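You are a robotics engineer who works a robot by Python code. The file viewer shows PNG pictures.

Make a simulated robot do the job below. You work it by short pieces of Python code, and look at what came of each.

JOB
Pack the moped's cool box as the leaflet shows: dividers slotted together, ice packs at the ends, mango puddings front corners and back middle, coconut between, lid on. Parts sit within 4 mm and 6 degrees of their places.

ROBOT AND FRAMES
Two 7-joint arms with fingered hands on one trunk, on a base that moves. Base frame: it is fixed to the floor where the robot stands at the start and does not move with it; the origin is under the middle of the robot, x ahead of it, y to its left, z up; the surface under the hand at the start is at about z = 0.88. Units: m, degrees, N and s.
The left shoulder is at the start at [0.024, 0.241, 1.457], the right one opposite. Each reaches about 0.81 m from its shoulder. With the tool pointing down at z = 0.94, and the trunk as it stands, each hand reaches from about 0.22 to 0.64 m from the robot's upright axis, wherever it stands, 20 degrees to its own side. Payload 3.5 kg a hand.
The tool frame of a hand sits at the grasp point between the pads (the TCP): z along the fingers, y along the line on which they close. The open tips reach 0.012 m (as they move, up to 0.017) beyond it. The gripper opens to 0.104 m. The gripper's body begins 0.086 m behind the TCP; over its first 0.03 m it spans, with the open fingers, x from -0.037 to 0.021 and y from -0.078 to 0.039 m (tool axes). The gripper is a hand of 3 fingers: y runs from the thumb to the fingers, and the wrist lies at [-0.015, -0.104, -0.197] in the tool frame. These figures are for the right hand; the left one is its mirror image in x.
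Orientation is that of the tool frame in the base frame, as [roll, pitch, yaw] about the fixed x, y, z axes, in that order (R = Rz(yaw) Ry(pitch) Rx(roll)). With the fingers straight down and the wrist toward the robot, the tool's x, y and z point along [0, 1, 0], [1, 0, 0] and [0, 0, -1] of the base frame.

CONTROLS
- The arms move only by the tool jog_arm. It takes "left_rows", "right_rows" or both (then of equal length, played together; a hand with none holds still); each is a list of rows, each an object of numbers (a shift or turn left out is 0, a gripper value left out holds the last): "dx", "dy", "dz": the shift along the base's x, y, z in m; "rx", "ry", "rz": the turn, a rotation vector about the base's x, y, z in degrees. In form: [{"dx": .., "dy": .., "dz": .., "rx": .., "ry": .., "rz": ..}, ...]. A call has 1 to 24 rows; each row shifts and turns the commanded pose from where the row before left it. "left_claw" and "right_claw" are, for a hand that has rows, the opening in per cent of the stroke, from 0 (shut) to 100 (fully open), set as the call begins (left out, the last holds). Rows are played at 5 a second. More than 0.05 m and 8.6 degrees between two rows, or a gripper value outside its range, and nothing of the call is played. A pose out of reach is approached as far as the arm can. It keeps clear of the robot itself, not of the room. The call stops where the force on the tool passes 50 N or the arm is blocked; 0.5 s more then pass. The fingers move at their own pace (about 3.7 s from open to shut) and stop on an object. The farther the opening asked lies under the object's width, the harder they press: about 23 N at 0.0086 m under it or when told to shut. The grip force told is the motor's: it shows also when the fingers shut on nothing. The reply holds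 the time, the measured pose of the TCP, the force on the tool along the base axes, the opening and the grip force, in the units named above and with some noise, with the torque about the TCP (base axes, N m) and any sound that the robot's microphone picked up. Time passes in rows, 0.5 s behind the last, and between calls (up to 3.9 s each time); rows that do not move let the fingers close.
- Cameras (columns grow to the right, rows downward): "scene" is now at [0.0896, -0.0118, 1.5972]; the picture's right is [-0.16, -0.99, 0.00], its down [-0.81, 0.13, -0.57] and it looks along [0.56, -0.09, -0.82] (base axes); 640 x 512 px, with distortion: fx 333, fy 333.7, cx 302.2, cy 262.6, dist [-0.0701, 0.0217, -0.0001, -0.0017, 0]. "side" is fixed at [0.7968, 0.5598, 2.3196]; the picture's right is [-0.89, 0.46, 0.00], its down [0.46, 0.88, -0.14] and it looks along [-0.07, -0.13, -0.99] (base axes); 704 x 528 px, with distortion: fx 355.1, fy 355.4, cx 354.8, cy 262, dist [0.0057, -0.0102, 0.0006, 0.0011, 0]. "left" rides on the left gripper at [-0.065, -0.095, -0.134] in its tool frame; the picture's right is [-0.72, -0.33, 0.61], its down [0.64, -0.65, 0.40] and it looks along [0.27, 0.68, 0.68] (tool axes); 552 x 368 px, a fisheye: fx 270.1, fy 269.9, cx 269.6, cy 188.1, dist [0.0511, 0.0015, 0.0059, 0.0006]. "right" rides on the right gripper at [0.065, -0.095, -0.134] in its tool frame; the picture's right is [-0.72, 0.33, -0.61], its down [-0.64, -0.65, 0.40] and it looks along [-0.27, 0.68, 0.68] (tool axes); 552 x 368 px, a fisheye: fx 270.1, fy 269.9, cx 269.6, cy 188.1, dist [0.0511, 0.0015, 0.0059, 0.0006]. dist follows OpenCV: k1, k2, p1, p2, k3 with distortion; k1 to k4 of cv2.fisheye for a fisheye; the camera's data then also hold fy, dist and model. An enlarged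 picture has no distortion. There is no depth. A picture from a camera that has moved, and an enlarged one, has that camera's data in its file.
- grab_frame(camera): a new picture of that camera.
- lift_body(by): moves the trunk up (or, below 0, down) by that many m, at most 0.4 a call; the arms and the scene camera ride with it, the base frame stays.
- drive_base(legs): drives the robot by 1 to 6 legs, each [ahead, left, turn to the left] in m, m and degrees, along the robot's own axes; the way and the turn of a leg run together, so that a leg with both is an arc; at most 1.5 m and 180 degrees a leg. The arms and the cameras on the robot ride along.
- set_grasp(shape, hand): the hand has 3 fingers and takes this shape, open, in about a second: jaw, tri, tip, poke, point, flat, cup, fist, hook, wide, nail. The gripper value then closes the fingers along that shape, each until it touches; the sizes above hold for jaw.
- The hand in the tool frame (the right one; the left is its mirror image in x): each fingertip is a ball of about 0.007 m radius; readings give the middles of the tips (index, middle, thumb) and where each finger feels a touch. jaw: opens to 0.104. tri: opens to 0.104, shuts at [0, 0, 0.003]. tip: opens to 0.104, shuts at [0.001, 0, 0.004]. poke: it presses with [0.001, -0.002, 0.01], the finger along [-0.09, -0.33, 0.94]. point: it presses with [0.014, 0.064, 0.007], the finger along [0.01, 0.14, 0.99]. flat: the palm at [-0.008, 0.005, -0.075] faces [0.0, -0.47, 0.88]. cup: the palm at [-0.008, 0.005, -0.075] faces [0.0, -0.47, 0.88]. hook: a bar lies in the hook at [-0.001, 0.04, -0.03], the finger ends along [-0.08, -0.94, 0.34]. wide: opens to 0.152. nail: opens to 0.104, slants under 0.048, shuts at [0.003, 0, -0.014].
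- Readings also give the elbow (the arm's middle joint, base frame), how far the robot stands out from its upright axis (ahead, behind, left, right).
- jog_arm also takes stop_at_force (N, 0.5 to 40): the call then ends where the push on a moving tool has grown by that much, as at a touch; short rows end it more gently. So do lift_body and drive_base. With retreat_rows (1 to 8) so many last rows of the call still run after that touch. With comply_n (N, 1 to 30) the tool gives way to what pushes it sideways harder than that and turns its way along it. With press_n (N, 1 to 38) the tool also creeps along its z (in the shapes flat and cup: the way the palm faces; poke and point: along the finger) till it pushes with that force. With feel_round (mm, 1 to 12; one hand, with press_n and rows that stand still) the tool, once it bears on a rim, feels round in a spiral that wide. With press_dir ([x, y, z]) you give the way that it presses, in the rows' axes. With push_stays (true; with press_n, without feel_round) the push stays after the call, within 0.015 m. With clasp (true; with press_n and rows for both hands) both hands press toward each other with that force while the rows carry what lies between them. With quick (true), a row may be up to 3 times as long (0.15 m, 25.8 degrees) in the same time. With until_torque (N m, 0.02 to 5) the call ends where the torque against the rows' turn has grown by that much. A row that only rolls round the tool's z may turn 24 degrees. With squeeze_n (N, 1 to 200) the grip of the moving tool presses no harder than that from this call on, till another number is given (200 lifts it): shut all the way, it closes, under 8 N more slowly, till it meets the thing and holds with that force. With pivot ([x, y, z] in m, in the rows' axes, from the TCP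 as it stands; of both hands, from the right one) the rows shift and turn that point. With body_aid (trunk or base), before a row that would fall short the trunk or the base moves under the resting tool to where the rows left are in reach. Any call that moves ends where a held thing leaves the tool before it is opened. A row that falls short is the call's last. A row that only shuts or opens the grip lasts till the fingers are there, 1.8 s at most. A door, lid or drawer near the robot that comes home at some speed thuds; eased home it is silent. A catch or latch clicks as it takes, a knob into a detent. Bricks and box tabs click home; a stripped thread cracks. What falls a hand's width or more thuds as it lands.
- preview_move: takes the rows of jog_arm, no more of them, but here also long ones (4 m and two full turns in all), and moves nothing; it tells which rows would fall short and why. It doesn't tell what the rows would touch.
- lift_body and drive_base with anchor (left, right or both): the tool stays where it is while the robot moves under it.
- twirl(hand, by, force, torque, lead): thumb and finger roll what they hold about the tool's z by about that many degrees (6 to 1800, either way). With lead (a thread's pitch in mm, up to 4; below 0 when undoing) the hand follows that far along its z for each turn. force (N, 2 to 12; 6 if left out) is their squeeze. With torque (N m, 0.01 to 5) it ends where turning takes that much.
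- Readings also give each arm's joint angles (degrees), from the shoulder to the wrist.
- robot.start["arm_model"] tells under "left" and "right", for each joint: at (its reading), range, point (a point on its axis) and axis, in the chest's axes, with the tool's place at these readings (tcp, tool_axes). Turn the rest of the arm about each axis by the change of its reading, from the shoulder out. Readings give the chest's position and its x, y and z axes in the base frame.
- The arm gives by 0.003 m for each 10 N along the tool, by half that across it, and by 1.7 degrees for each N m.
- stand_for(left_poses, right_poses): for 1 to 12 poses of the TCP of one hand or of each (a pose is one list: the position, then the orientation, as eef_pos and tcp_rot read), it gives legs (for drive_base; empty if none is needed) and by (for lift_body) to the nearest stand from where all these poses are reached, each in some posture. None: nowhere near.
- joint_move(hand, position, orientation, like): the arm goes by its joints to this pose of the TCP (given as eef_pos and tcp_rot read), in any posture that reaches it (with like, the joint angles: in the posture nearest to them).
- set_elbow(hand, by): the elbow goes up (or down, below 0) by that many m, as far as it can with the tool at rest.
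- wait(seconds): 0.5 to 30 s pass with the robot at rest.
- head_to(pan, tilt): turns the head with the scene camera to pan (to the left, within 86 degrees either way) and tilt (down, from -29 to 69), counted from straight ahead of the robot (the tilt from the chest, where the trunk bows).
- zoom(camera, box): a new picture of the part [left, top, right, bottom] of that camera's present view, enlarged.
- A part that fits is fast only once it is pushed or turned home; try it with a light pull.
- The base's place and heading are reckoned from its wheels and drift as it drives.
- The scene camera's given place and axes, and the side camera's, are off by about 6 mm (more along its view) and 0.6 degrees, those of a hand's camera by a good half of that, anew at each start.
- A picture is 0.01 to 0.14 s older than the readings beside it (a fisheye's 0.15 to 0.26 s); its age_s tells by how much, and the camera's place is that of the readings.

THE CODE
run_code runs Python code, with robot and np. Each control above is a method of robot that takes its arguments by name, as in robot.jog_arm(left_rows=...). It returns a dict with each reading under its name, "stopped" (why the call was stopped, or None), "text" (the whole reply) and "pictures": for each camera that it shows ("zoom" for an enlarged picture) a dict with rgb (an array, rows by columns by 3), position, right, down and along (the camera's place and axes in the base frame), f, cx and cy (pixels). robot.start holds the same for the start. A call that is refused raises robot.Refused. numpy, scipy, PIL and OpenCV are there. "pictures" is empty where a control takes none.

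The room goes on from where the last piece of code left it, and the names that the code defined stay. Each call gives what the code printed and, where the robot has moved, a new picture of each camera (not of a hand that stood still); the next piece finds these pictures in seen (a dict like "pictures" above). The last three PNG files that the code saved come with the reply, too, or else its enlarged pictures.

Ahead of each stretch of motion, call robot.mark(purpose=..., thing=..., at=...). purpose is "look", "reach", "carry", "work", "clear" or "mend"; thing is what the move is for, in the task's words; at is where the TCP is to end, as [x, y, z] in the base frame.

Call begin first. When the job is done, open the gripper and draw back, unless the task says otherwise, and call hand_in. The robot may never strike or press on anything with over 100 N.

Request:
begin()

```text
The code runs in /workdir/runs/start0.
time_s: 0.0
left_eef_pos: [0.4235, 0.1178, 1.217]
left_tcp_rot: [-179.9, 0.1, 90.0]
left_force: [-0.8, -0.1, 0.2]
left_wrist_torque: [-0.02, 0.02, -0.04]
left_grip_width: 0.1037
left_finger_force: 0.1
left_shape: jaw
left_fingertips: [[-0.0062, 0.0582, 0.0024], [0.0114, 0.0591, 0.0033], [0.0009, -0.059, 0.0023]]
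left_joint angles: [28.6, 6.5, -27.8, 125.7, 1.6, -114.7, 29.1]
left_elbow: [0.1914, 0.2603, 1.2041]
right_eef_pos: [0.4833, -0.2966, 1.1785]
right_tcp_rot: [-180.0, 0.0, 89.9]
right_force: [0.7, 0.2, -1.4]
right_wrist_torque: [-0.02, -0.04, 0.0]
right_grip_width: 0.1035
right_finger_force: 0.0
right_shape: jaw
right_fingertips: [[0.0058, 0.0583, 0.0035], [-0.011, 0.0589, 0.0032], [0.0001, -0.0592, 0.0011]]
right_joint angles: [28.0, 41.9, -20.6, 112.4, 34.0, -85.4, 29.8]
right_elbow: [0.1534, -0.4335, 1.2636]
trunk travel left (down, up): [-0.551, 0.203]
robot x, y, heading: [-0.0015, -0.0038, 0.1]
stands out: [0.56, 0.24, 0.328, 0.511]
chest position: [0.0041, 0.0017, 1.4571]
chest axes: [[0.9999, 0.0, -0.0117], [0.0, 1.0, 0.0], [0.0117, 0.0, 0.9999]]
head pan, tilt: [-9.1, 55.3]
at 0 s; pictures: scene, right, left, side
```

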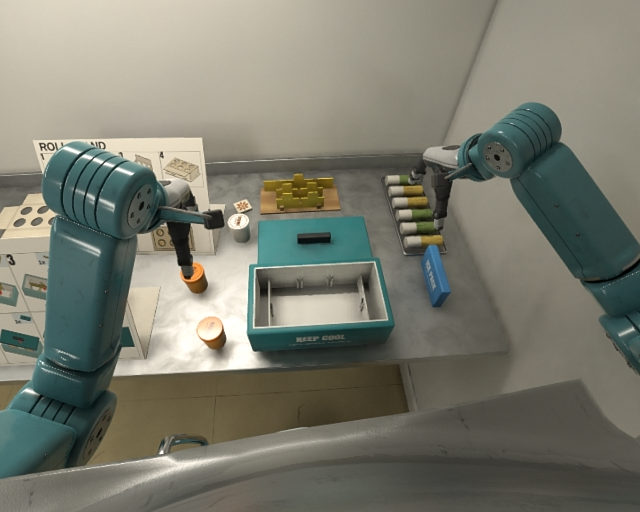

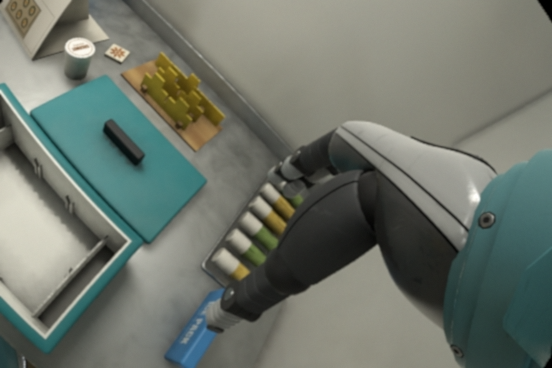

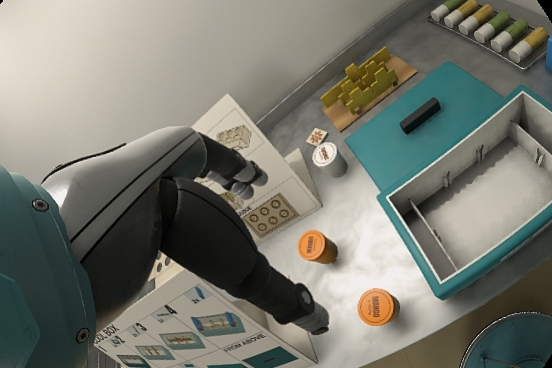

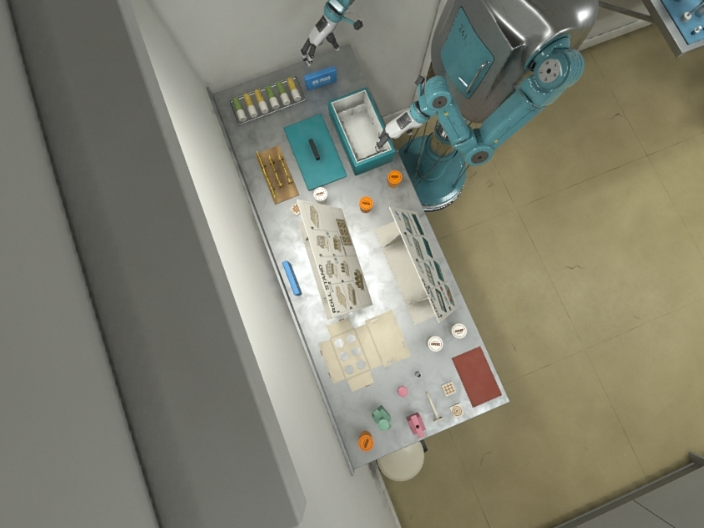

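```python
import cv2, json
from PIL import Image
print(robot.start.keys())
print(robot.start['arm_model'])
def save(p,name,scale=1):
    im=Image.fromarray(p['rgb'] if isinstance(p,dict) else p)
    if scale!=1: im=im.resize((int(im.width*scale),int(im.height*scale)),Image.LANCZOS)
    im.save(name)
def Z(cam,box,name=None):
    r=robot.zoom(camera=cam,box=box); p=r['pictures']['zoom']
    if name: save(p,name)
    return p
z=Z('left',[80,250,320,368],'a.png'); print({k:v for k,v in z.items() if k!='rgb'},z['rgb'].shape)
z=Z('side',[200,40,440,260],'b.png')
z=Z('side',[280,260,520,480],'c.png')
print({k:v for k,v in robot.start['pictures']['left'].items() if k!='rgb'})
```

```text
dict_keys(['stopped', 'text', 'time_s', 'left_eef_pos', 'left_tcp_rot', 'left_force', 'left_wrist_torque', 'left_grip_width', 'left_finger_force', 'left_shape', 'left_fingertips', 'left_joint angles', 'left_elbow', 'right_eef_pos', 'right_tcp_rot', 'right_force', 'right_wrist_torque', 'right_grip_width', 'right_finger_force', 'right_shape', 'right_fingertips', 'right_joint angles', 'right_elbow', 'trunk travel left (down, up)', 'robot x, y, heading', 'stands out', 'chest position', 'chest axes', 'head pan, tilt', 'pictures', 'arm_model'])
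{'left': {'at': [28.64, 6.5, -27.82, 125.66, 1.6, -114.67, 29.15], 'range': [[-66.0, 170.0], [-23.0, 147.0], [-147.0, 147.0], [2.0, 144.0], [-164.0, 164.0], [-115.0, 115.0], [-172.0, 172.0]], 'point': [[0.02, 0.1735, 0.0], [0.02, 0.2405, 0.0], [0.0631, 0.2508, -0.0789], [0.1867, 0.2613, -0.2521], [0.2445, 0.2168, -0.1936], [0.3152, 0.133, -0.0392], [0.3488, 0.133, -0.0828]], 'axis': [[0.0, -1.0, 0.0], [0.8776, 0.0, 0.4793], [-0.4763, -0.1132, 0.872], [-0.3616, -0.8788, -0.3115], [-0.3736, 0.4427, -0.8151], [-0.3852, -0.8734, -0.2978], [-0.6108, -0.0005, 0.7918]], 'slides': [False, False, False, False, False, False, False], 'tcp': [0.4219, 0.118, -0.2353], 'tool_axes': [[-0.0004, 1.0, 0.0003], [0.9999, 0.0004, 0.0113], [0.0113, 0.0003, -0.9999]]}, 'right': {'at': [27.98, 41.89, -20.58, 112.38, 33.96, -85.39, 29.81], 'range': [[-66.0, 170.0], [-23.0, 147.0], [-147.0, 147.0], [2.0, 144.0], [-164.0, 164.0], [-115.0, 115.0], [-172.0, 172.0]], 'point': [[0.02, -0.1735, 0.0], [0.02, -0.2405, 0.0], [0.0516, -0.3009, -0.0595], [0.1522, -0.4344, -0.1916], [0.2371, -0.4051, -0.1651], [0.3759, -0.3111, -0.0772], [0.4095, -0.3111, -0.1207]], 'axis': [[0.0, -1.0, 0.0], [-0.8831, 0.0, -0.4691], [0.3492, -0.6677, -0.6574], [0.0173, -0.6969, 0.717], [0.7334, 0.4962, 0.4647], [0.394, -0.8673, 0.3043], [0.6112, -0.0001, -0.7914]], 'slides': [False, False, False, False, False, False, False], 'tcp': [0.4827, -0.2961, -0.2732], 'tool_axes': [[-0.0006, 1.0, -0.0006], [0.9999, 0.0006, 0.0119], [0.0119, -0.0006, -0.9999]]}}
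{'position': array([0.3276, 0.0534, 1.3506]), 'right': array([-0.3273, -0.7189, -0.6132]), 'down': array([-0.6528,  0.6413, -0.4032]), 'along': array([ 0.6831,  0.2684, -0.6791]), 'f': 469.8, 'cx': 450.2, 'cy': 6.8, 'age_s': 0.207} (552, 552, 3)
{'position': array([0.3276, 0.0534, 1.3506]), 'right': array([-0.3273, -0.7189, -0.6132]), 'down': array([-0.6528,  0.6413, -0.4032]), 'along': array([ 0.6831,  0.2684, -0.6791]), 'f': 270.1, 'cx': 269.6, 'cy': 188.1, 'fy': 269.9, 'dist': array([0.0511, 0.0015, 0.0059, 0.0006]), 'model': 'fisheye', 'age_s': 0.207}
at 0 s; pictures: a.png, b.png, c.png
```

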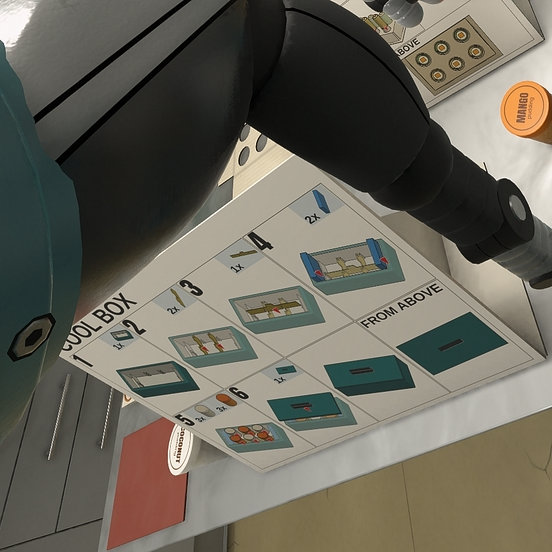

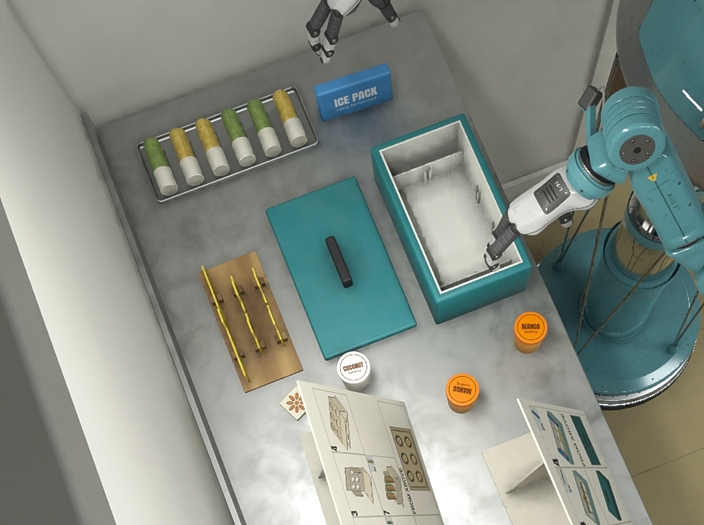

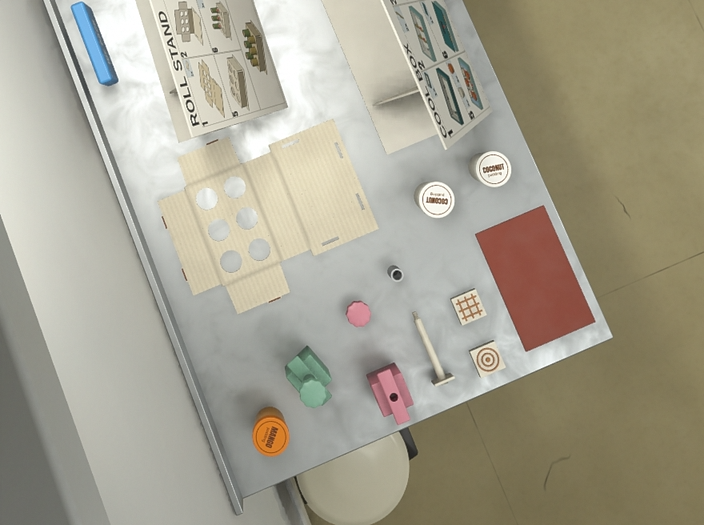

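```python
z=Z('left',[100,315,180,368],'a.png')
z=Z('left',[150,285,250,360],'b.png')
z=Z('scene',[240,240,400,360],'c.png')
```

```text
at 0 s; pictures: a.png, b.png, c.png
```

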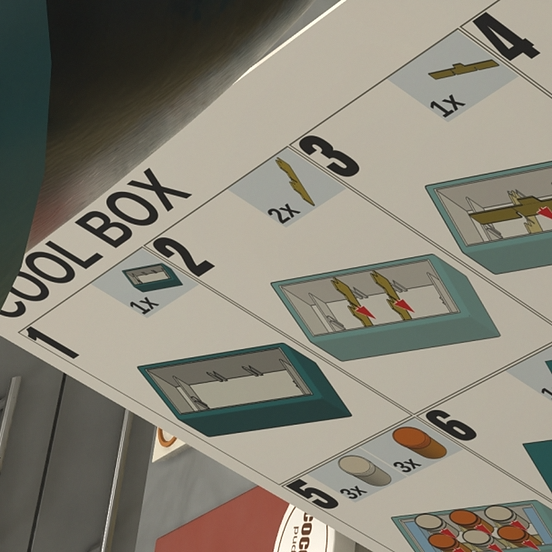

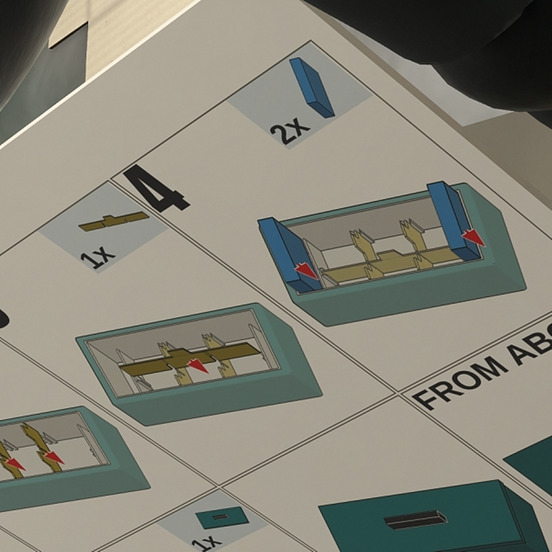

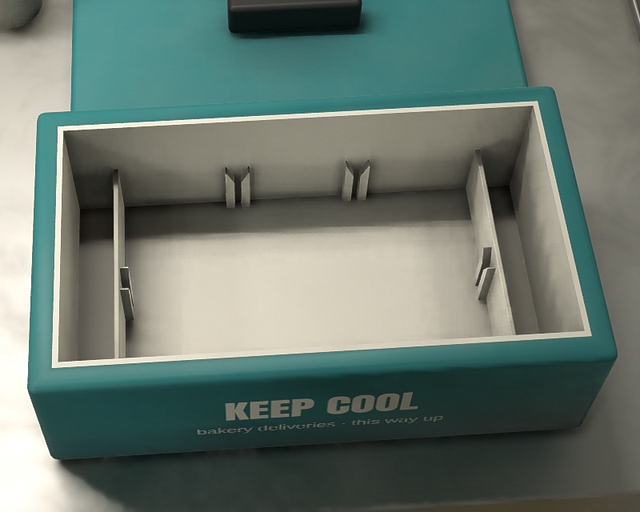

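```python
z=Z('scene',[250,155,356,230],'a.png')
z=Z('left',[315,35,425,135],'b.png')
z=Z('right',[115,45,230,155],'c.png')
```

```text
at 0 s; pictures: a.png, b.png, c.png
```

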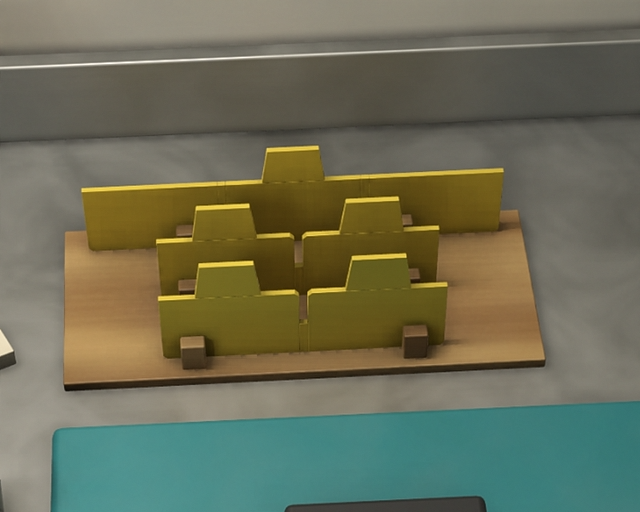

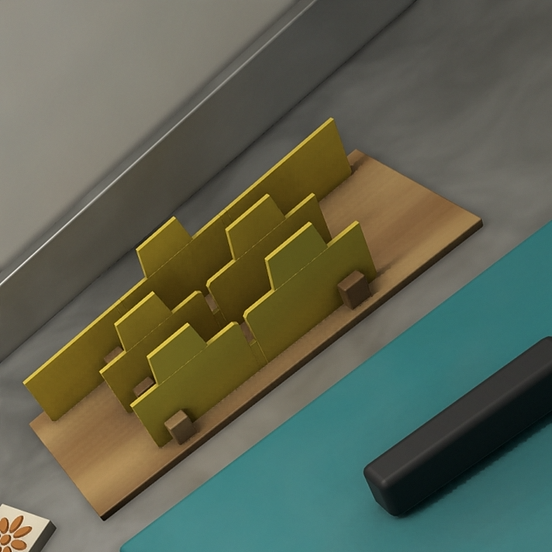

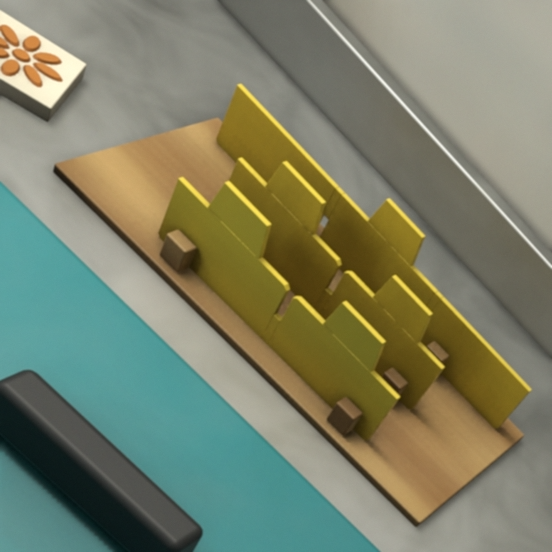

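```python
z=Z('left',[140,328,220,368],'a.png')
z=Z('left',[370,80,552,300],'b.png')
z=Z('right',[0,80,200,360],'c.png')
```

```text
at 0 s; pictures: a.png, b.png, c.png
```

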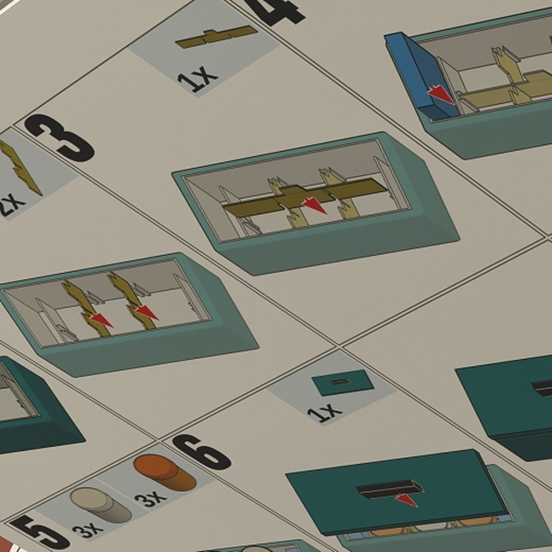

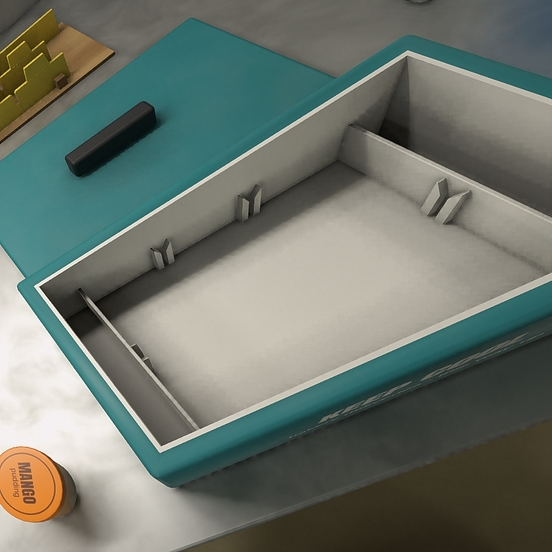

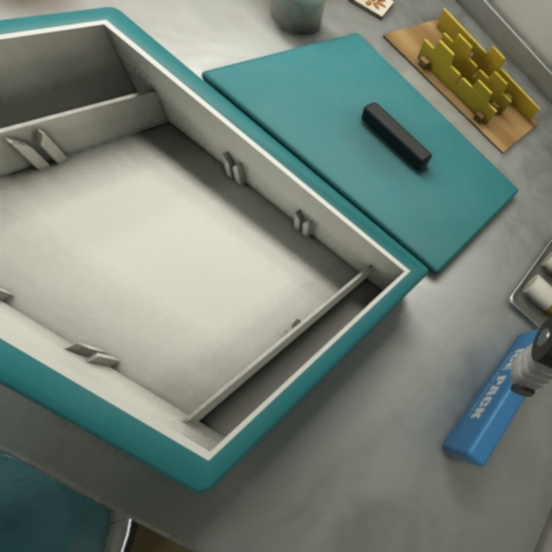

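```python
from scipy.spatial.transform import Rotation as Rot
from scipy.optimize import least_squares
np.set_printoptions(precision=4,suppress=True,linewidth=150)
def Rm(p): return np.array([p['right'],p['down'],p['along']],float).T
def ray(p,uv):
    uv=np.array(uv,float)
    f=p['f']; fy=p.get('fy',f)
    K=np.array([[f,0,p['cx']],[0,fy,p['cy']],[0,0,1.]])
    if 'dist' in p:
        if p.get('model')=='fisheye':
            n=cv2.fisheye.undistortPoints(uv.reshape(1,1,2),K,np.array(p['dist'],float)).ravel()
        else:
            n=cv2.undistortPoints(uv.reshape(1,1,2),K,np.array(p['dist'],float)).ravel()
    else: n=[(uv[0]-p['cx'])/f,(uv[1]-p['cy'])/fy]
    d=Rm(p)@np.array([n[0],n[1],1.]); return np.array(p['position'],float),d/np.linalg.norm(d)
def proj(p,X):
    X=np.atleast_2d(np.array(X,float)); c=(X-np.array(p['position']))@Rm(p)
    f=p['f']; fy=p.get('fy',f)
    K=np.array([[f,0,p['cx']],[0,fy,p['cy']],[0,0,1.]])
    if 'dist' in p:
        if p.get('model')=='fisheye':
            u=cv2.fisheye.projectPoints(c.reshape(-1,1,3),np.zeros(3),np.zeros(3),K,np.array(p['dist'],float))[0].reshape(-1,2)
        else:
            u=cv2.projectPoints(c.reshape(-1,1,3),np.zeros(3),np.zeros(3),K,np.array(p['dist'],float))[0].reshape(-1,2)
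    else:
        u=np.c_[c[:,0]/c[:,2]*f+p['cx'],c[:,1]/c[:,2]*fy+p['cy']]
    return u
def onz(p,uv,z):
    o,d=ray(p,uv); return o+d*(z-o[2])/d[2]
def tri(obs):
    A=np.zeros((3,3));b=np.zeros(3);rs=[]
    for p,uv in obs:
        o,d=ray(p,uv);M=np.eye(3)-np.outer(d,d);A+=M;b+=M@o;rs.append((o,M))
    X=np.linalg.solve(A,b)
    return X,[round(float(np.linalg.norm(M@(X-o)))*1000,1) for o,M in rs]
def grid(p,name,scale=2,box=None,step=20,pts=None,lines=None):
    im=(p['rgb'] if isinstance(p,dict) else p).copy()
    x0,y0=0,0
    if box: x0,y0,x1,y1=box; im=im[y0:y1,x0:x1]
    im=cv2.resize(im,None,fx=scale,fy=scale,interpolation=cv2.INTER_CUBIC)
    H,W=im.shape[:2]
    T=lambda u:(int(round((u[0]-x0+.5)*scale-.5)),int(round((u[1]-y0+.5)*scale-.5)))
    if step:
        for x in range((x0//step+1)*step,x0+int(W/scale),step):
            X=T((x,0))[0]; cv2.line(im,(X,0),(X,8),(255,0,0),1); 
            if (x//step)%2==0: cv2.putText(im,str(x),(X-12,20),0,.4,(255,0,0),1)
        for y in range((y0//step+1)*step,y0+int(H/scale),step):
            Y=T((0,y))[1]; cv2.line(im,(0,Y),(8,Y),(255,0,0),1)
            if (y//step)%2==0: cv2.putText(im,str(y),(10,Y+4),0,.4,(255,0,0),1)
    if pts is not None:
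        for u in pts: cv2.drawMarker(im,T(u),(255,0,255),cv2.MARKER_CROSS,9,1)
    if lines is not None:
        for a,b in lines:
            us=proj(p,np.linspace(a,b,12))
            for i in range(11): cv2.line(im,T(us[i]),T(us[i+1]),(255,0,255),1,cv2.LINE_AA)
    Image.fromarray(im).save(name)
P={}
P['s_box']=Z('scene',[240,240,400,360])
P['l_box']=Z('left',[370,80,552,300])
P['r_box']=Z('right',[0,80,200,360])
P['t_box']=Z('side',[300,80,420,180])
save(P['t_box'],'a.png')
P['t_div']=Z('side',[235,130,335,215]); save(P['t_div'],'b.png')
P['s_div']=Z('scene',[250,155,356,230])
P['l_div']=Z('left',[315,35,425,135])
P['r_div']=Z('right',[115,45,230,155])
S0=robot.start['pictures']
for k in S0: print(k,{a:b for a,b in S0[k].items() if a!='rgb'})
```

```text
scene {'position': array([ 0.0896, -0.0118,  1.5972]), 'right': array([-0.1578, -0.9875,  0.    ]), 'down': array([-0.8121,  0.1298, -0.5688]), 'along': array([ 0.5617, -0.0898, -0.8224]), 'f': 333.0, 'cx': 302.2, 'cy': 262.6, 'fy': 333.7, 'dist': array([-0.0701,  0.0217, -0.0001, -0.0017,  0.    ]), 'model': 'radial', 'age_s': 0.092}
right {'position': array([ 0.3877, -0.2319,  1.312 ]), 'right': array([ 0.3273, -0.7181,  0.6141]), 'down': array([-0.6516, -0.6422, -0.4037]), 'along': array([ 0.6843, -0.268 , -0.6781]), 'f': 270.1, 'cx': 269.6, 'cy': 188.1, 'fy': 269.9, 'dist': array([0.0511, 0.0015, 0.0059, 0.0006]), 'model': 'fisheye', 'age_s': 0.178}
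left {'position': array([0.3276, 0.0534, 1.3506]), 'right': array([-0.3273, -0.7189, -0.6132]), 'down': array([-0.6528,  0.6413, -0.4032]), 'along': array([ 0.6831,  0.2684, -0.6791]), 'f': 270.1, 'cx': 269.6, 'cy': 188.1, 'fy': 269.9, 'dist': array([0.0511, 0.0015, 0.0059, 0.0006]), 'model': 'fisheye', 'age_s': 0.207}
side {'position': array([0.7968, 0.5598, 2.3196]), 'right': array([-0.887 ,  0.4619,  0.    ]), 'down': array([ 0.4571,  0.8778, -0.1432]), 'along': array([-0.0661, -0.127 , -0.9897]), 'f': 355.1, 'cx': 354.8, 'cy': 262.0, 'fy': 355.4, 'dist': array([ 0.0057, -0.0102,  0.0006,  0.0011,  0.    ]), 'model': 'radial', 'age_s': 0.088}
at 0 s; pictures: a.png, b.png
```

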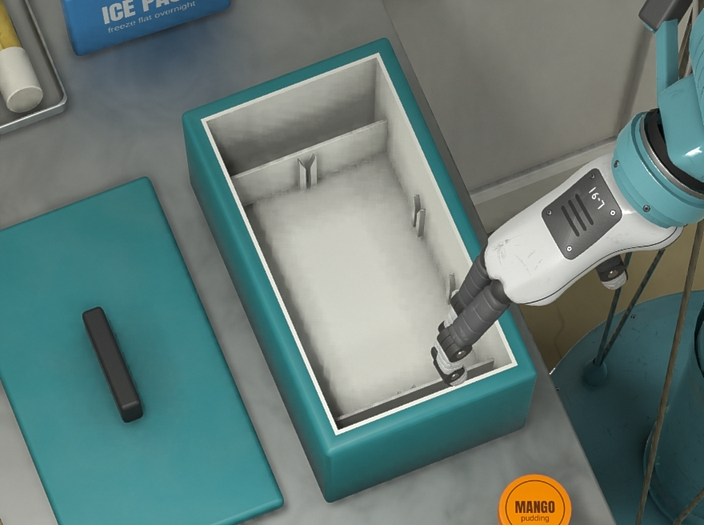

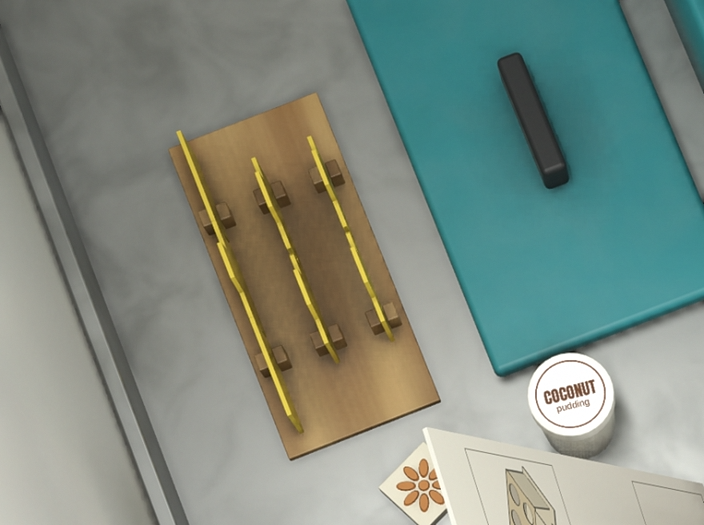

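```python
def mosaic(items,name,r=12,s=8,cols=5):
    tiles=[]
    for lab,p,uv in items:
        im=p['rgb']; M=np.array([[s,0,(r-uv[0])*s],[0,s,(r-uv[1])*s]],float)
        t=cv2.warpAffine(im,M,(2*r*s,2*r*s),flags=cv2.INTER_CUBIC)
        cv2.drawMarker(t,(r*s,r*s),(255,0,0),cv2.MARKER_CROSS,17,1)
        cv2.putText(t,lab,(2,12),0,.4,(255,0,255),1); cv2.rectangle(t,(0,0),(2*r*s-1,2*r*s-1),(0,0,0),1)
        tiles.append(t)
    while len(tiles)%cols: tiles.append(np.zeros_like(tiles[0]))
    Image.fromarray(np.vstack([np.hstack(tiles[i:i+cols]) for i in range(0,len(tiles),cols)])).save(name)
OB={'BL':[('s_box',(58,127)),('l_box',(34,286)),('r_box',(107,20)),('t_box',(335,434))],
'BR':[('s_box',(538,101)),('l_box',(408,50)),('r_box',(410,270)),('t_box',(202,120))],
'FR':[('s_box',(591,336)),('r_box',(209,460)),('t_box',(380,54))],
'FL':[('s_box',(52,367)),('l_box',(160,452)),('t_box',(517,365))]}
mosaic([(k+' '+c,P[c],uv) for k in OB for c,uv in OB[k]],'a.png')
for k in OB: print(k,tri([(P[c],uv) for c,uv in OB[k]]))
OD={'L_l':[('s_div',(82,189)),('l_div',(24,381)),('r_div',(240,85)),('t_div',(290,416))],
'L_r':[('s_div',(503,170)),('l_div',(332,118)),('r_div',(530,389)),('t_div',(179,132))],
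'M_l':[('s_div',(157,241)),('l_div',(100,371)),('r_div',(240,158))],
'M_r':[('s_div',(438,228)),('l_div',(313,194)),('r_div',(443,366)),('t_div',(254,158))],
'F_l':[('s_div',(159,298)),('l_div',(132,405)),('r_div',(181,178))],
'F_r':[('s_div',(447,284)),('l_div',(359,222)),('r_div',(399,397)),('t_div',(309,137))],
'rackFL':[('s_div',(64,385)),('l_div',(103,516)),('r_div',(54,166)),('t_div',(440,400))],
'rackFR':[('s_div',(545,360)),('l_div',(483,220)),('r_div',(419,521)),('t_div',(317,93))]}
mosaic([(k+' '+c,P[c],uv) for k in OD for c,uv in OD[k]],'b.png',cols=6,s=6)
for k in OD: print(k,tri([(P[c],uv) for c,uv in OD[k]]))
```

```text
BL (array([0.5182, 0.0367, 0.9826]), [9.6, 4.4, 4.3, 2.6])
BR (array([ 0.492 , -0.2365,  0.9829]), [8.0, 3.8, 4.8, 1.8])
FR (array([ 0.344 , -0.2228,  0.9832]), [5.5, 5.1, 2.6])
FL (array([0.3714, 0.0497, 0.9774]), [6.9, 5.7, 4.5])
L_l (array([ 0.8688, -0.0094,  0.9233]), [11.1, 5.1, 4.6, 3.2])
L_r (array([ 0.849 , -0.2204,  0.9238]), [10.4, 4.9, 5.1, 1.4])
M_l (array([ 0.8152, -0.0435,  0.9329]), [9.5, 7.2, 2.6])
M_r (array([ 0.8123, -0.18  ,  0.9245]), [10.4, 4.8, 4.9, 1.3])
F_l (array([ 0.7771, -0.0401,  0.9322]), [9.2, 6.7, 2.9])
F_r (array([ 0.7731, -0.1769,  0.924 ]), [9.8, 4.1, 5.0, 1.4])
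rackFL (array([0.7755, 0.0116, 0.8831]), [10.5, 4.1, 5.0, 3.0])
rackFR (array([ 0.7537, -0.2242,  0.8842]), [9.8, 3.9, 5.4, 1.0])
at 0 s; pictures: a.png, b.png
```

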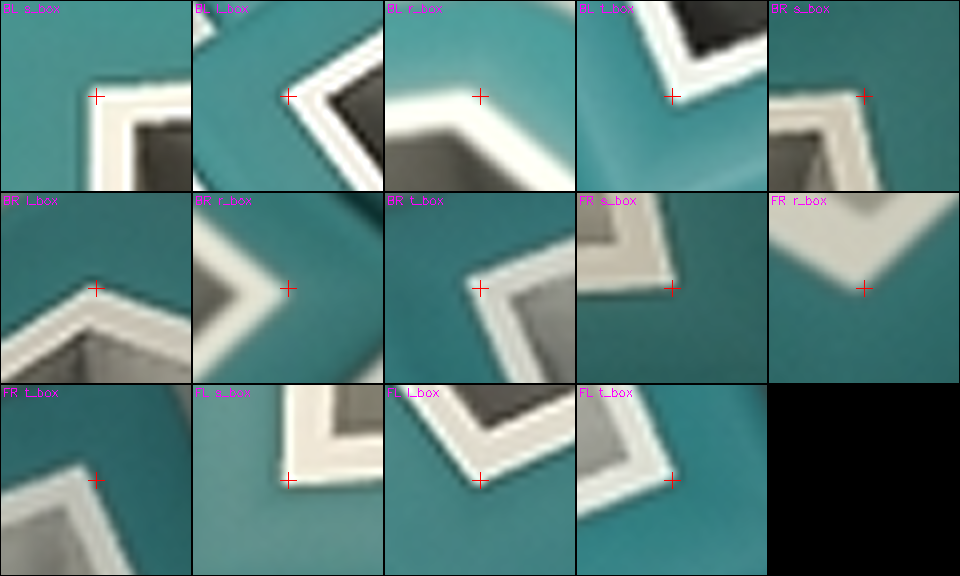

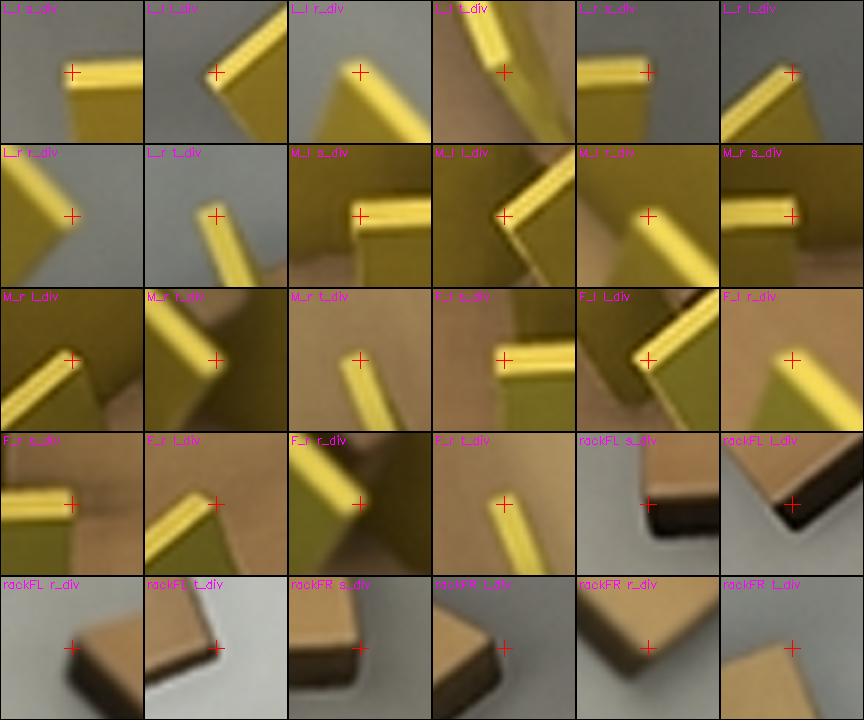

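```python
def Rtool(rpy): return Rot.from_euler('xyz',rpy,degrees=True).as_matrix()
def tips(r,h): return np.array(r[h+'_eef_pos'])+np.array(r[h+'_fingertips'])@Rtool(r[h+'_tcp_rot']).T
def ZA(cam,X,half,base=None):
    b=(base or robot.grab_frame(camera=cam)['pictures'][cam])
    u=proj(b,X)[0]; H,W=b['rgb'].shape[:2]
    box=[int(max(0,u[0]-half)),int(max(0,u[1]-half)),int(min(W,u[0]+half)),int(min(H,u[1]+half))]
    return Z(cam,box)
st=robot.start
ims=[]
for cam,h,half in [('scene','left',60),('scene','right',50),('side','left',30),('side','right',30),('left','left',110),('right','right',110)]:
    p=ZA(cam,st[h+'_eef_pos'],half,S0[cam]); P[cam+'_'+h]=p
    im=p['rgb'].copy()
    T=tips(st,h)
    for X,u in zip(T,proj(p,T)):
        d=(X-p['position'])@p['along']
        cv2.circle(im,(int(u[0]),int(u[1])),int(p['f']*.007/d),(255,0,0),1)
    print(cam,h,proj(p,T).round(1).tolist())
    ims.append(im)
save(np.hstack(ims[:2]),'a.png');save(np.hstack(ims[2:4]),'b.png');save(np.hstack(ims[4:]),'c.png')
```

```text
scene left [[350.7, 144.2], [303.8, 149.6], [314.4, 403.9]]
scene right [[246.3, 163.0], [288.5, 156.6], [382.6, 387.6]]
side left [[210.9, 323.0], [230.5, 364.2], [492.4, 203.7]]
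side right [[238.2, 344.8], [218.5, 311.6], [489.0, 209.1]]
left left [[234.1, 119.9], [202.2, 149.6], [361.8, 453.0]]
right right [[317.5, 121.0], [349.8, 148.6], [188.8, 451.3]]
at 0 s; pictures: a.png, b.png, c.png
```

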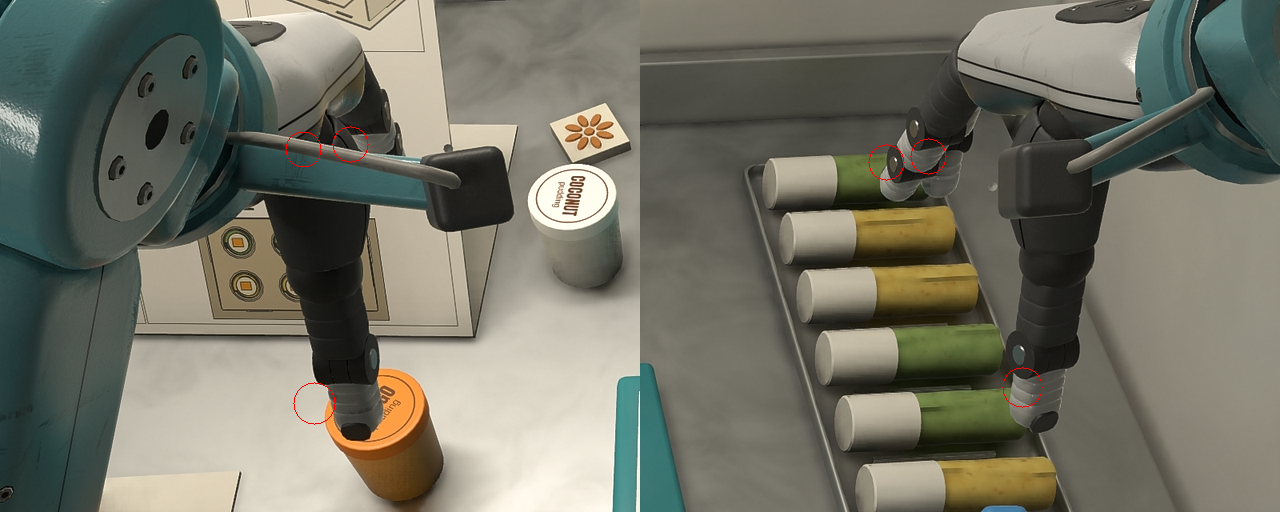

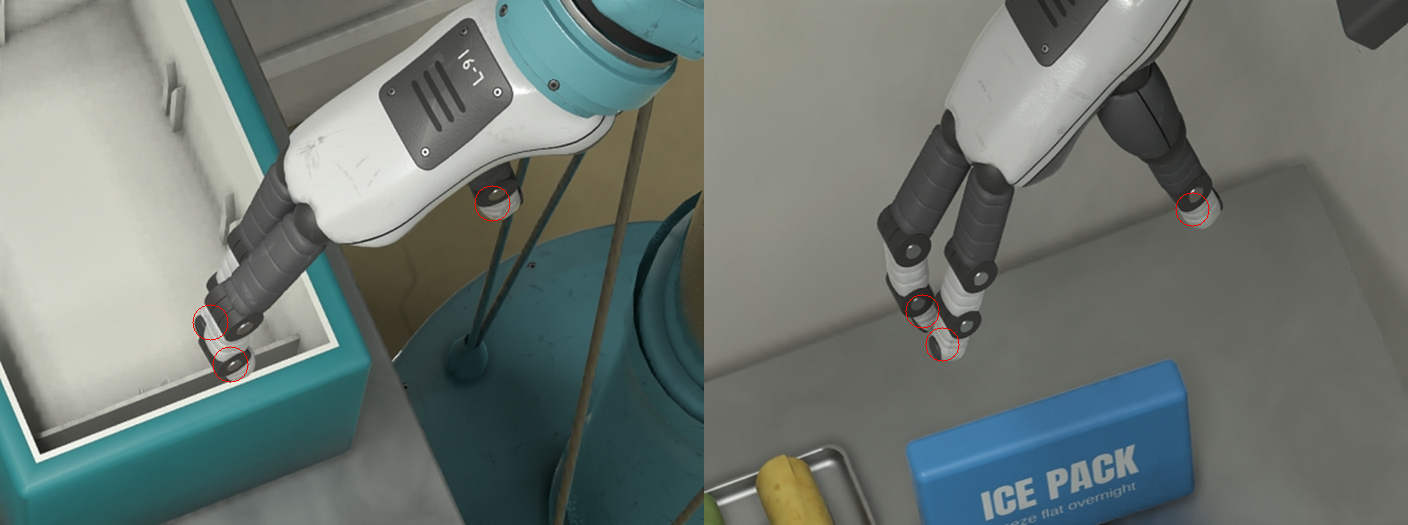

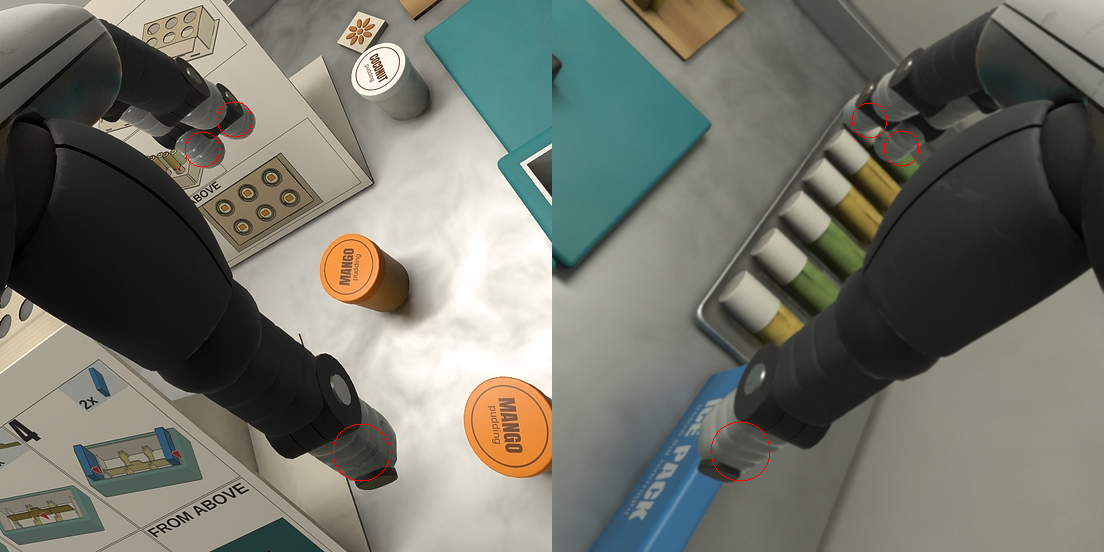

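```python
from scipy.ndimage import map_coordinates, gaussian_filter1d
def edge_pts(p,a,b,pol=0,w=4,n=30,ch=None,t0=.08,t1=.92):
    im=p['rgb'].astype(float)
    g=im.mean(2) if ch is None else im@np.array(ch,float)
    a=np.array(a,float);b=np.array(b,float);d=(b-a)/np.linalg.norm(b-a);nn=np.array([-d[1],d[0]])
    ss=np.arange(-w,w+.01,.25);out=[]
    for t in np.linspace(t0,t1,n):
        c=a+(b-a)*t
        pr=np.mean([map_coordinates(g,[(c+d*k)[1]+ss*nn[1],(c+d*k)[0]+ss*nn[0]],order=1,mode='nearest') for k in(-1,0,1)],0)
        gr=gaussian_filter1d(pr,2.5,order=1,mode='nearest'); gr=np.abs(gr) if pol==0 else gr*pol
        i=int(np.argmax(gr))
        if 0<i<len(ss)-1:
            o=(gr[i-1]-gr[i+1])/(2*(gr[i-1]-2*gr[i]+gr[i+1])+1e-12)
            out.append(c+nn*(ss[i]+o*.25))
    return np.array(out)
def fit_line(q):
    keep=np.ones(len(q),bool)
    for _ in range(4):
        m=q[keep].mean(0);v=np.linalg.svd(q[keep]-m)[2][1];e=(q-m)@v
        keep=np.abs(e-np.median(e))<max(.3,3*np.median(np.abs(e-np.median(e))))
    return np.r_[v,-v@m]
def isect(l1,l2):
    x=np.cross(l1,l2);return x[:2]/x[2]
def corner(p,a,c,b,pol,ch=None,w=4):
    return isect(fit_line(edge_pts(p,a,c,pol,w,ch=ch)),fit_line(edge_pts(p,c,b,pol,w,ch=ch)))
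R_=[1,0,0]
def quad(p,q,pol=1,ch=R_,w=4):
    return [corner(p,q[i-1],q[i],q[(i+1)%len(q)],pol,ch,w) for i in range(len(q))]
OBS=[] # (point, cam, pic, uv, sigma_px, stop)
def add(n,cam,p,uv,s=1.,stop=0): OBS.append((n,cam,p,np.array(uv,float),s,stop))
q=quad(P['s_box'],[(57,126),(538,101),(591,336),(52,367)]);print(q)
for n,u in zip(['BL','BR','FR','FL'],q): add(n,'scene',P['s_box'],u,.4)
p=P['l_box']
q=[corner(p,(160,452),(34,286),(408,50),1,R_),corner(p,(34,286),(408,50),(551,92),1,R_),corner(p,(551,281),(160,452),(34,286),1,R_)];print(q)
for n,u in zip(['BL','BR','FL'],q): add(n,'left',p,u,.4)
p=P['r_box']
q=[corner(p,(0,32),(106,19),(410,270),1,R_),corner(p,(106,19),(410,270),(209,460),1,R_),corner(p,(410,270),(209,461),(0,332),1,R_)];print(q)
for n,u in zip(['BL','BR','FR'],q): add(n,'right',p,u,.4)
p=P['t_box']
q=quad(p,[(335,435),(201,119),(378,52),(517,365)]);print(q)
for n,u in zip(['BL','BR','FR','FL'],q): add(n,'side',p,u,.4)
cm={'s':'scene','l':'left','r':'right','t':'side'}
OD={'L_l':[('s_div',(81,189.5)),('l_div',(23.5,382.5)),('r_div',(238.5,84)),('t_div',(289.5,414.5))],
'L_r':[('s_div',(503,170)),('l_div',(331.5,117.5)),('r_div',(529.5,389.5)),('t_div',(177.8,131))],
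'M_l':[('s_div',(156,241)),('l_div',(100,372)),('r_div',(239,157.5))],
'M_r':[('s_div',(438.5,227.3)),('l_div',(313,193.5)),('r_div',(443,367.3)),('t_div',(252.8,157.6))],
'F_l':[('s_div',(158,298)),('l_div',(131,405.5)),('r_div',(180,177.3))],
'F_r':[('s_div',(446.7,283.6)),('l_div',(357.5,221)),('r_div',(398.8,397.8)),('t_div',(308.5,136.3))],
'rackFL':[('s_div',(63.7,383.7)),('l_div',(100,515.7)),('r_div',(53.7,165)),('t_div',(440,399.7))],
'rackFR':[('s_div',(545,359.3)),('l_div',(481.3,218.7)),('r_div',(417,521)),('t_div',(316,92.2))]}
for k in OD:
    for c,uv in OD[k]: add(k,cm[c[0]],P[c],uv,.8)
FIX={}
for h in('left','right'):
    for i,X in enumerate(tips(st,h)): FIX[h+str(i)]=X
add('left2','scene',P['scene_left'],(357,415),3)
add('right0','scene',P['scene_right'],(259,182),3);add('right1','scene',P['scene_right'],(300,178),3);add('right2','scene',P['scene_right'],(393,409),3)
add('left2','side',P['side_left'],(499,203),3);add('right0','side',P['side_right'],(242,345),3);add('right2','side',P['side_right'],(495,211),3)
add('left0','left',P['left_left'],(237,121),3);add('left1','left',P['left_left'],(205,149),3);add('left2','left',P['left_left'],(368,456),4)
add('right0','right',P['right_right'],(310,121),3);add('right1','right',P['right_right'],(342,148),3);add('right2','right',P['right_right'],(176,452),4)
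CAMS=['scene','side','left','right']
CE={c:np.zeros(6) for c in CAMS}
def corr(p,cam,e=None):
    e=CE[cam] if e is None else e
    R=Rm(p);U,_,V=np.linalg.svd(R);R=U@V;R2=R@Rot.from_rotvec(e[3:]).as_matrix()
    q=dict(p);q['position']=np.array(p['position'])+R@e[:3];q['right'],q['down'],q['along']=R2.T
    return q
PT={}
def BA(verbose=True):
    names=sorted({o[0] for o in OBS if o[0] not in FIX})
    X0=[tri([(o[2],o[3]) for o in OBS if o[0]==n])[0] for n in names]
    x0=np.r_[np.concatenate([CE[c] for c in CAMS]),np.concatenate(X0)]
    sig={c:np.array([.005,.005,.008,.008,.008,.008])*(1 if c in('scene','side') else .55) for c in CAMS}
    def res(x):
        e={c:x[6*i:6*i+6] for i,c in enumerate(CAMS)};X=dict(zip(names,x[24:].reshape(-1,3)));X.update(FIX)
        r=[(proj(corr(p,c,e[c]),X[n])[0]-uv)/s for n,c,p,uv,s,_ in OBS]
        return np.concatenate(r+[e[c]/sig[c] for c in CAMS])
    s=least_squares(res,x0,x_scale=.001,loss='soft_l1',f_scale=2)
    for i,c in enumerate(CAMS): CE[c]=s.x[6*i:6*i+6];print(c,CE[c][:3]*1000,np.degrees(CE[c][3:]))
    C=np.sqrt(np.diag(np.linalg.inv(s.jac.T@s.jac)))
    for i,n in enumerate(names): PT[n]=s.x[24+3*i:27+3*i];print(n,PT[n],(C[24+3*i:27+3*i]*1000).round(1))
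    r=res(s.x)
    print([(o[0],o[1],r[2*i:2*i+2].round(1).tolist()) for i,o in enumerate(OBS) if np.abs(r[2*i:2*i+2]).max()>1.5])
BA()
```

```text
[array([ 57.3079, 126.0327]), array([537.1075, 100.4401]), array([591.4601, 335.6889]), array([ 51.2412, 367.5989])]
[array([ 33.223 , 285.6377]), array([406.0464,  50.3849]), array([159.2852, 452.6756])]
[array([105.5382,  18.9938]), array([410.3105, 270.497 ]), array([207.8166, 460.8089])]
[array([335.2581, 435.083 ]), array([200.0263, 118.8536]), array([378.3193,  51.8638]), array([517.4089, 364.6935])]
scene [ -8.034   -2.4646 -12.4064] [ 0.256  -0.1292 -0.0685]
side [-1.0568 -1.8708  2.2396] [-0.0545 -0.0725 -0.0076]
left [-1.8311 -1.6712 -3.5659] [-0.2061  0.1812 -0.0091]
right [ 1.8046  0.5023 -3.2577] [-0.0581  0.3743 -0.206 ]
BL [0.5207 0.0395 0.9836] [0.9 0.6 1.2]
BR [ 0.4947 -0.2367  0.9842] [0.8 0.6 1.3]
FL [0.3724 0.0535 0.9841] [0.8 0.6 1.2]
FR [ 0.3463 -0.2225  0.9849] [0.7 0.6 1.3]
F_l [ 0.7889 -0.0367  0.9263] [1.6 0.9 1.8]
F_r [ 0.7766 -0.1761  0.9265] [1.4 0.9 1.6]
L_l [ 0.8718 -0.0071  0.926 ] [1.6 1.  1.8]
L_r [ 0.8525 -0.2198  0.9266] [1.6 1.  1.8]
M_l [ 0.8286 -0.0401  0.9262] [1.7 1.  1.8]
M_r [ 0.8162 -0.1795  0.9265] [1.5 1.  1.7]
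rackFL [0.7789 0.0138 0.8854] [1.5 1.  1.8]
rackFR [ 0.7567 -0.2235  0.8871] [1.4 1.  1.8]
[('rackFR', 'right', [1.6, 0.9]), ('right2', 'side', [0.1, -1.5]), ('left2', 'left', [-0.8, -1.7]), ('right2', 'right', [0.7, -2.7])]
at 0 s; pictures: none, as the robot has not moved
```

```python
def ZC(cam,X,half,name=None):
    b=corr(robot.grab_frame(camera=cam)['pictures'][cam],cam)
    p=corr(ZA(cam,X,half,b),cam)
    if name: save(p,name)
    return p
BC=(PT['BL']+PT['BR']+PT['FL']+PT['FR'])/4
v=PT['BL']+PT['FL']-PT['BR']-PT['FR']; BY=np.degrees(np.arctan2(-v[0],v[1]));print(BC,BY)
def Rz(a): return Rot.from_euler('z',a,degrees=True).as_matrix()
def b2w(u,v,z): return np.r_[BC[:2],0]+Rz(BY)@np.array([u,v,z])
def w2b(X): return Rz(BY).T@(np.array(X)-np.r_[BC[:2],0])
C={k:corr(P[k],cm[k[0]]) for k in P if k[1]=='_'}
C['s_g']=ZC('scene',b2w(.06,0,.92),40,'a.png')
C['l_g']=ZC('left',b2w(.06,0,.92),40,'b.png')
C['r_g']=ZC('right',b2w(.06,0,.92),45,'c.png')
```

```text
[ 0.4335 -0.0916  0.9842] -5.385896588863715
at 0 s; pictures: a.png, b.png, c.png
```

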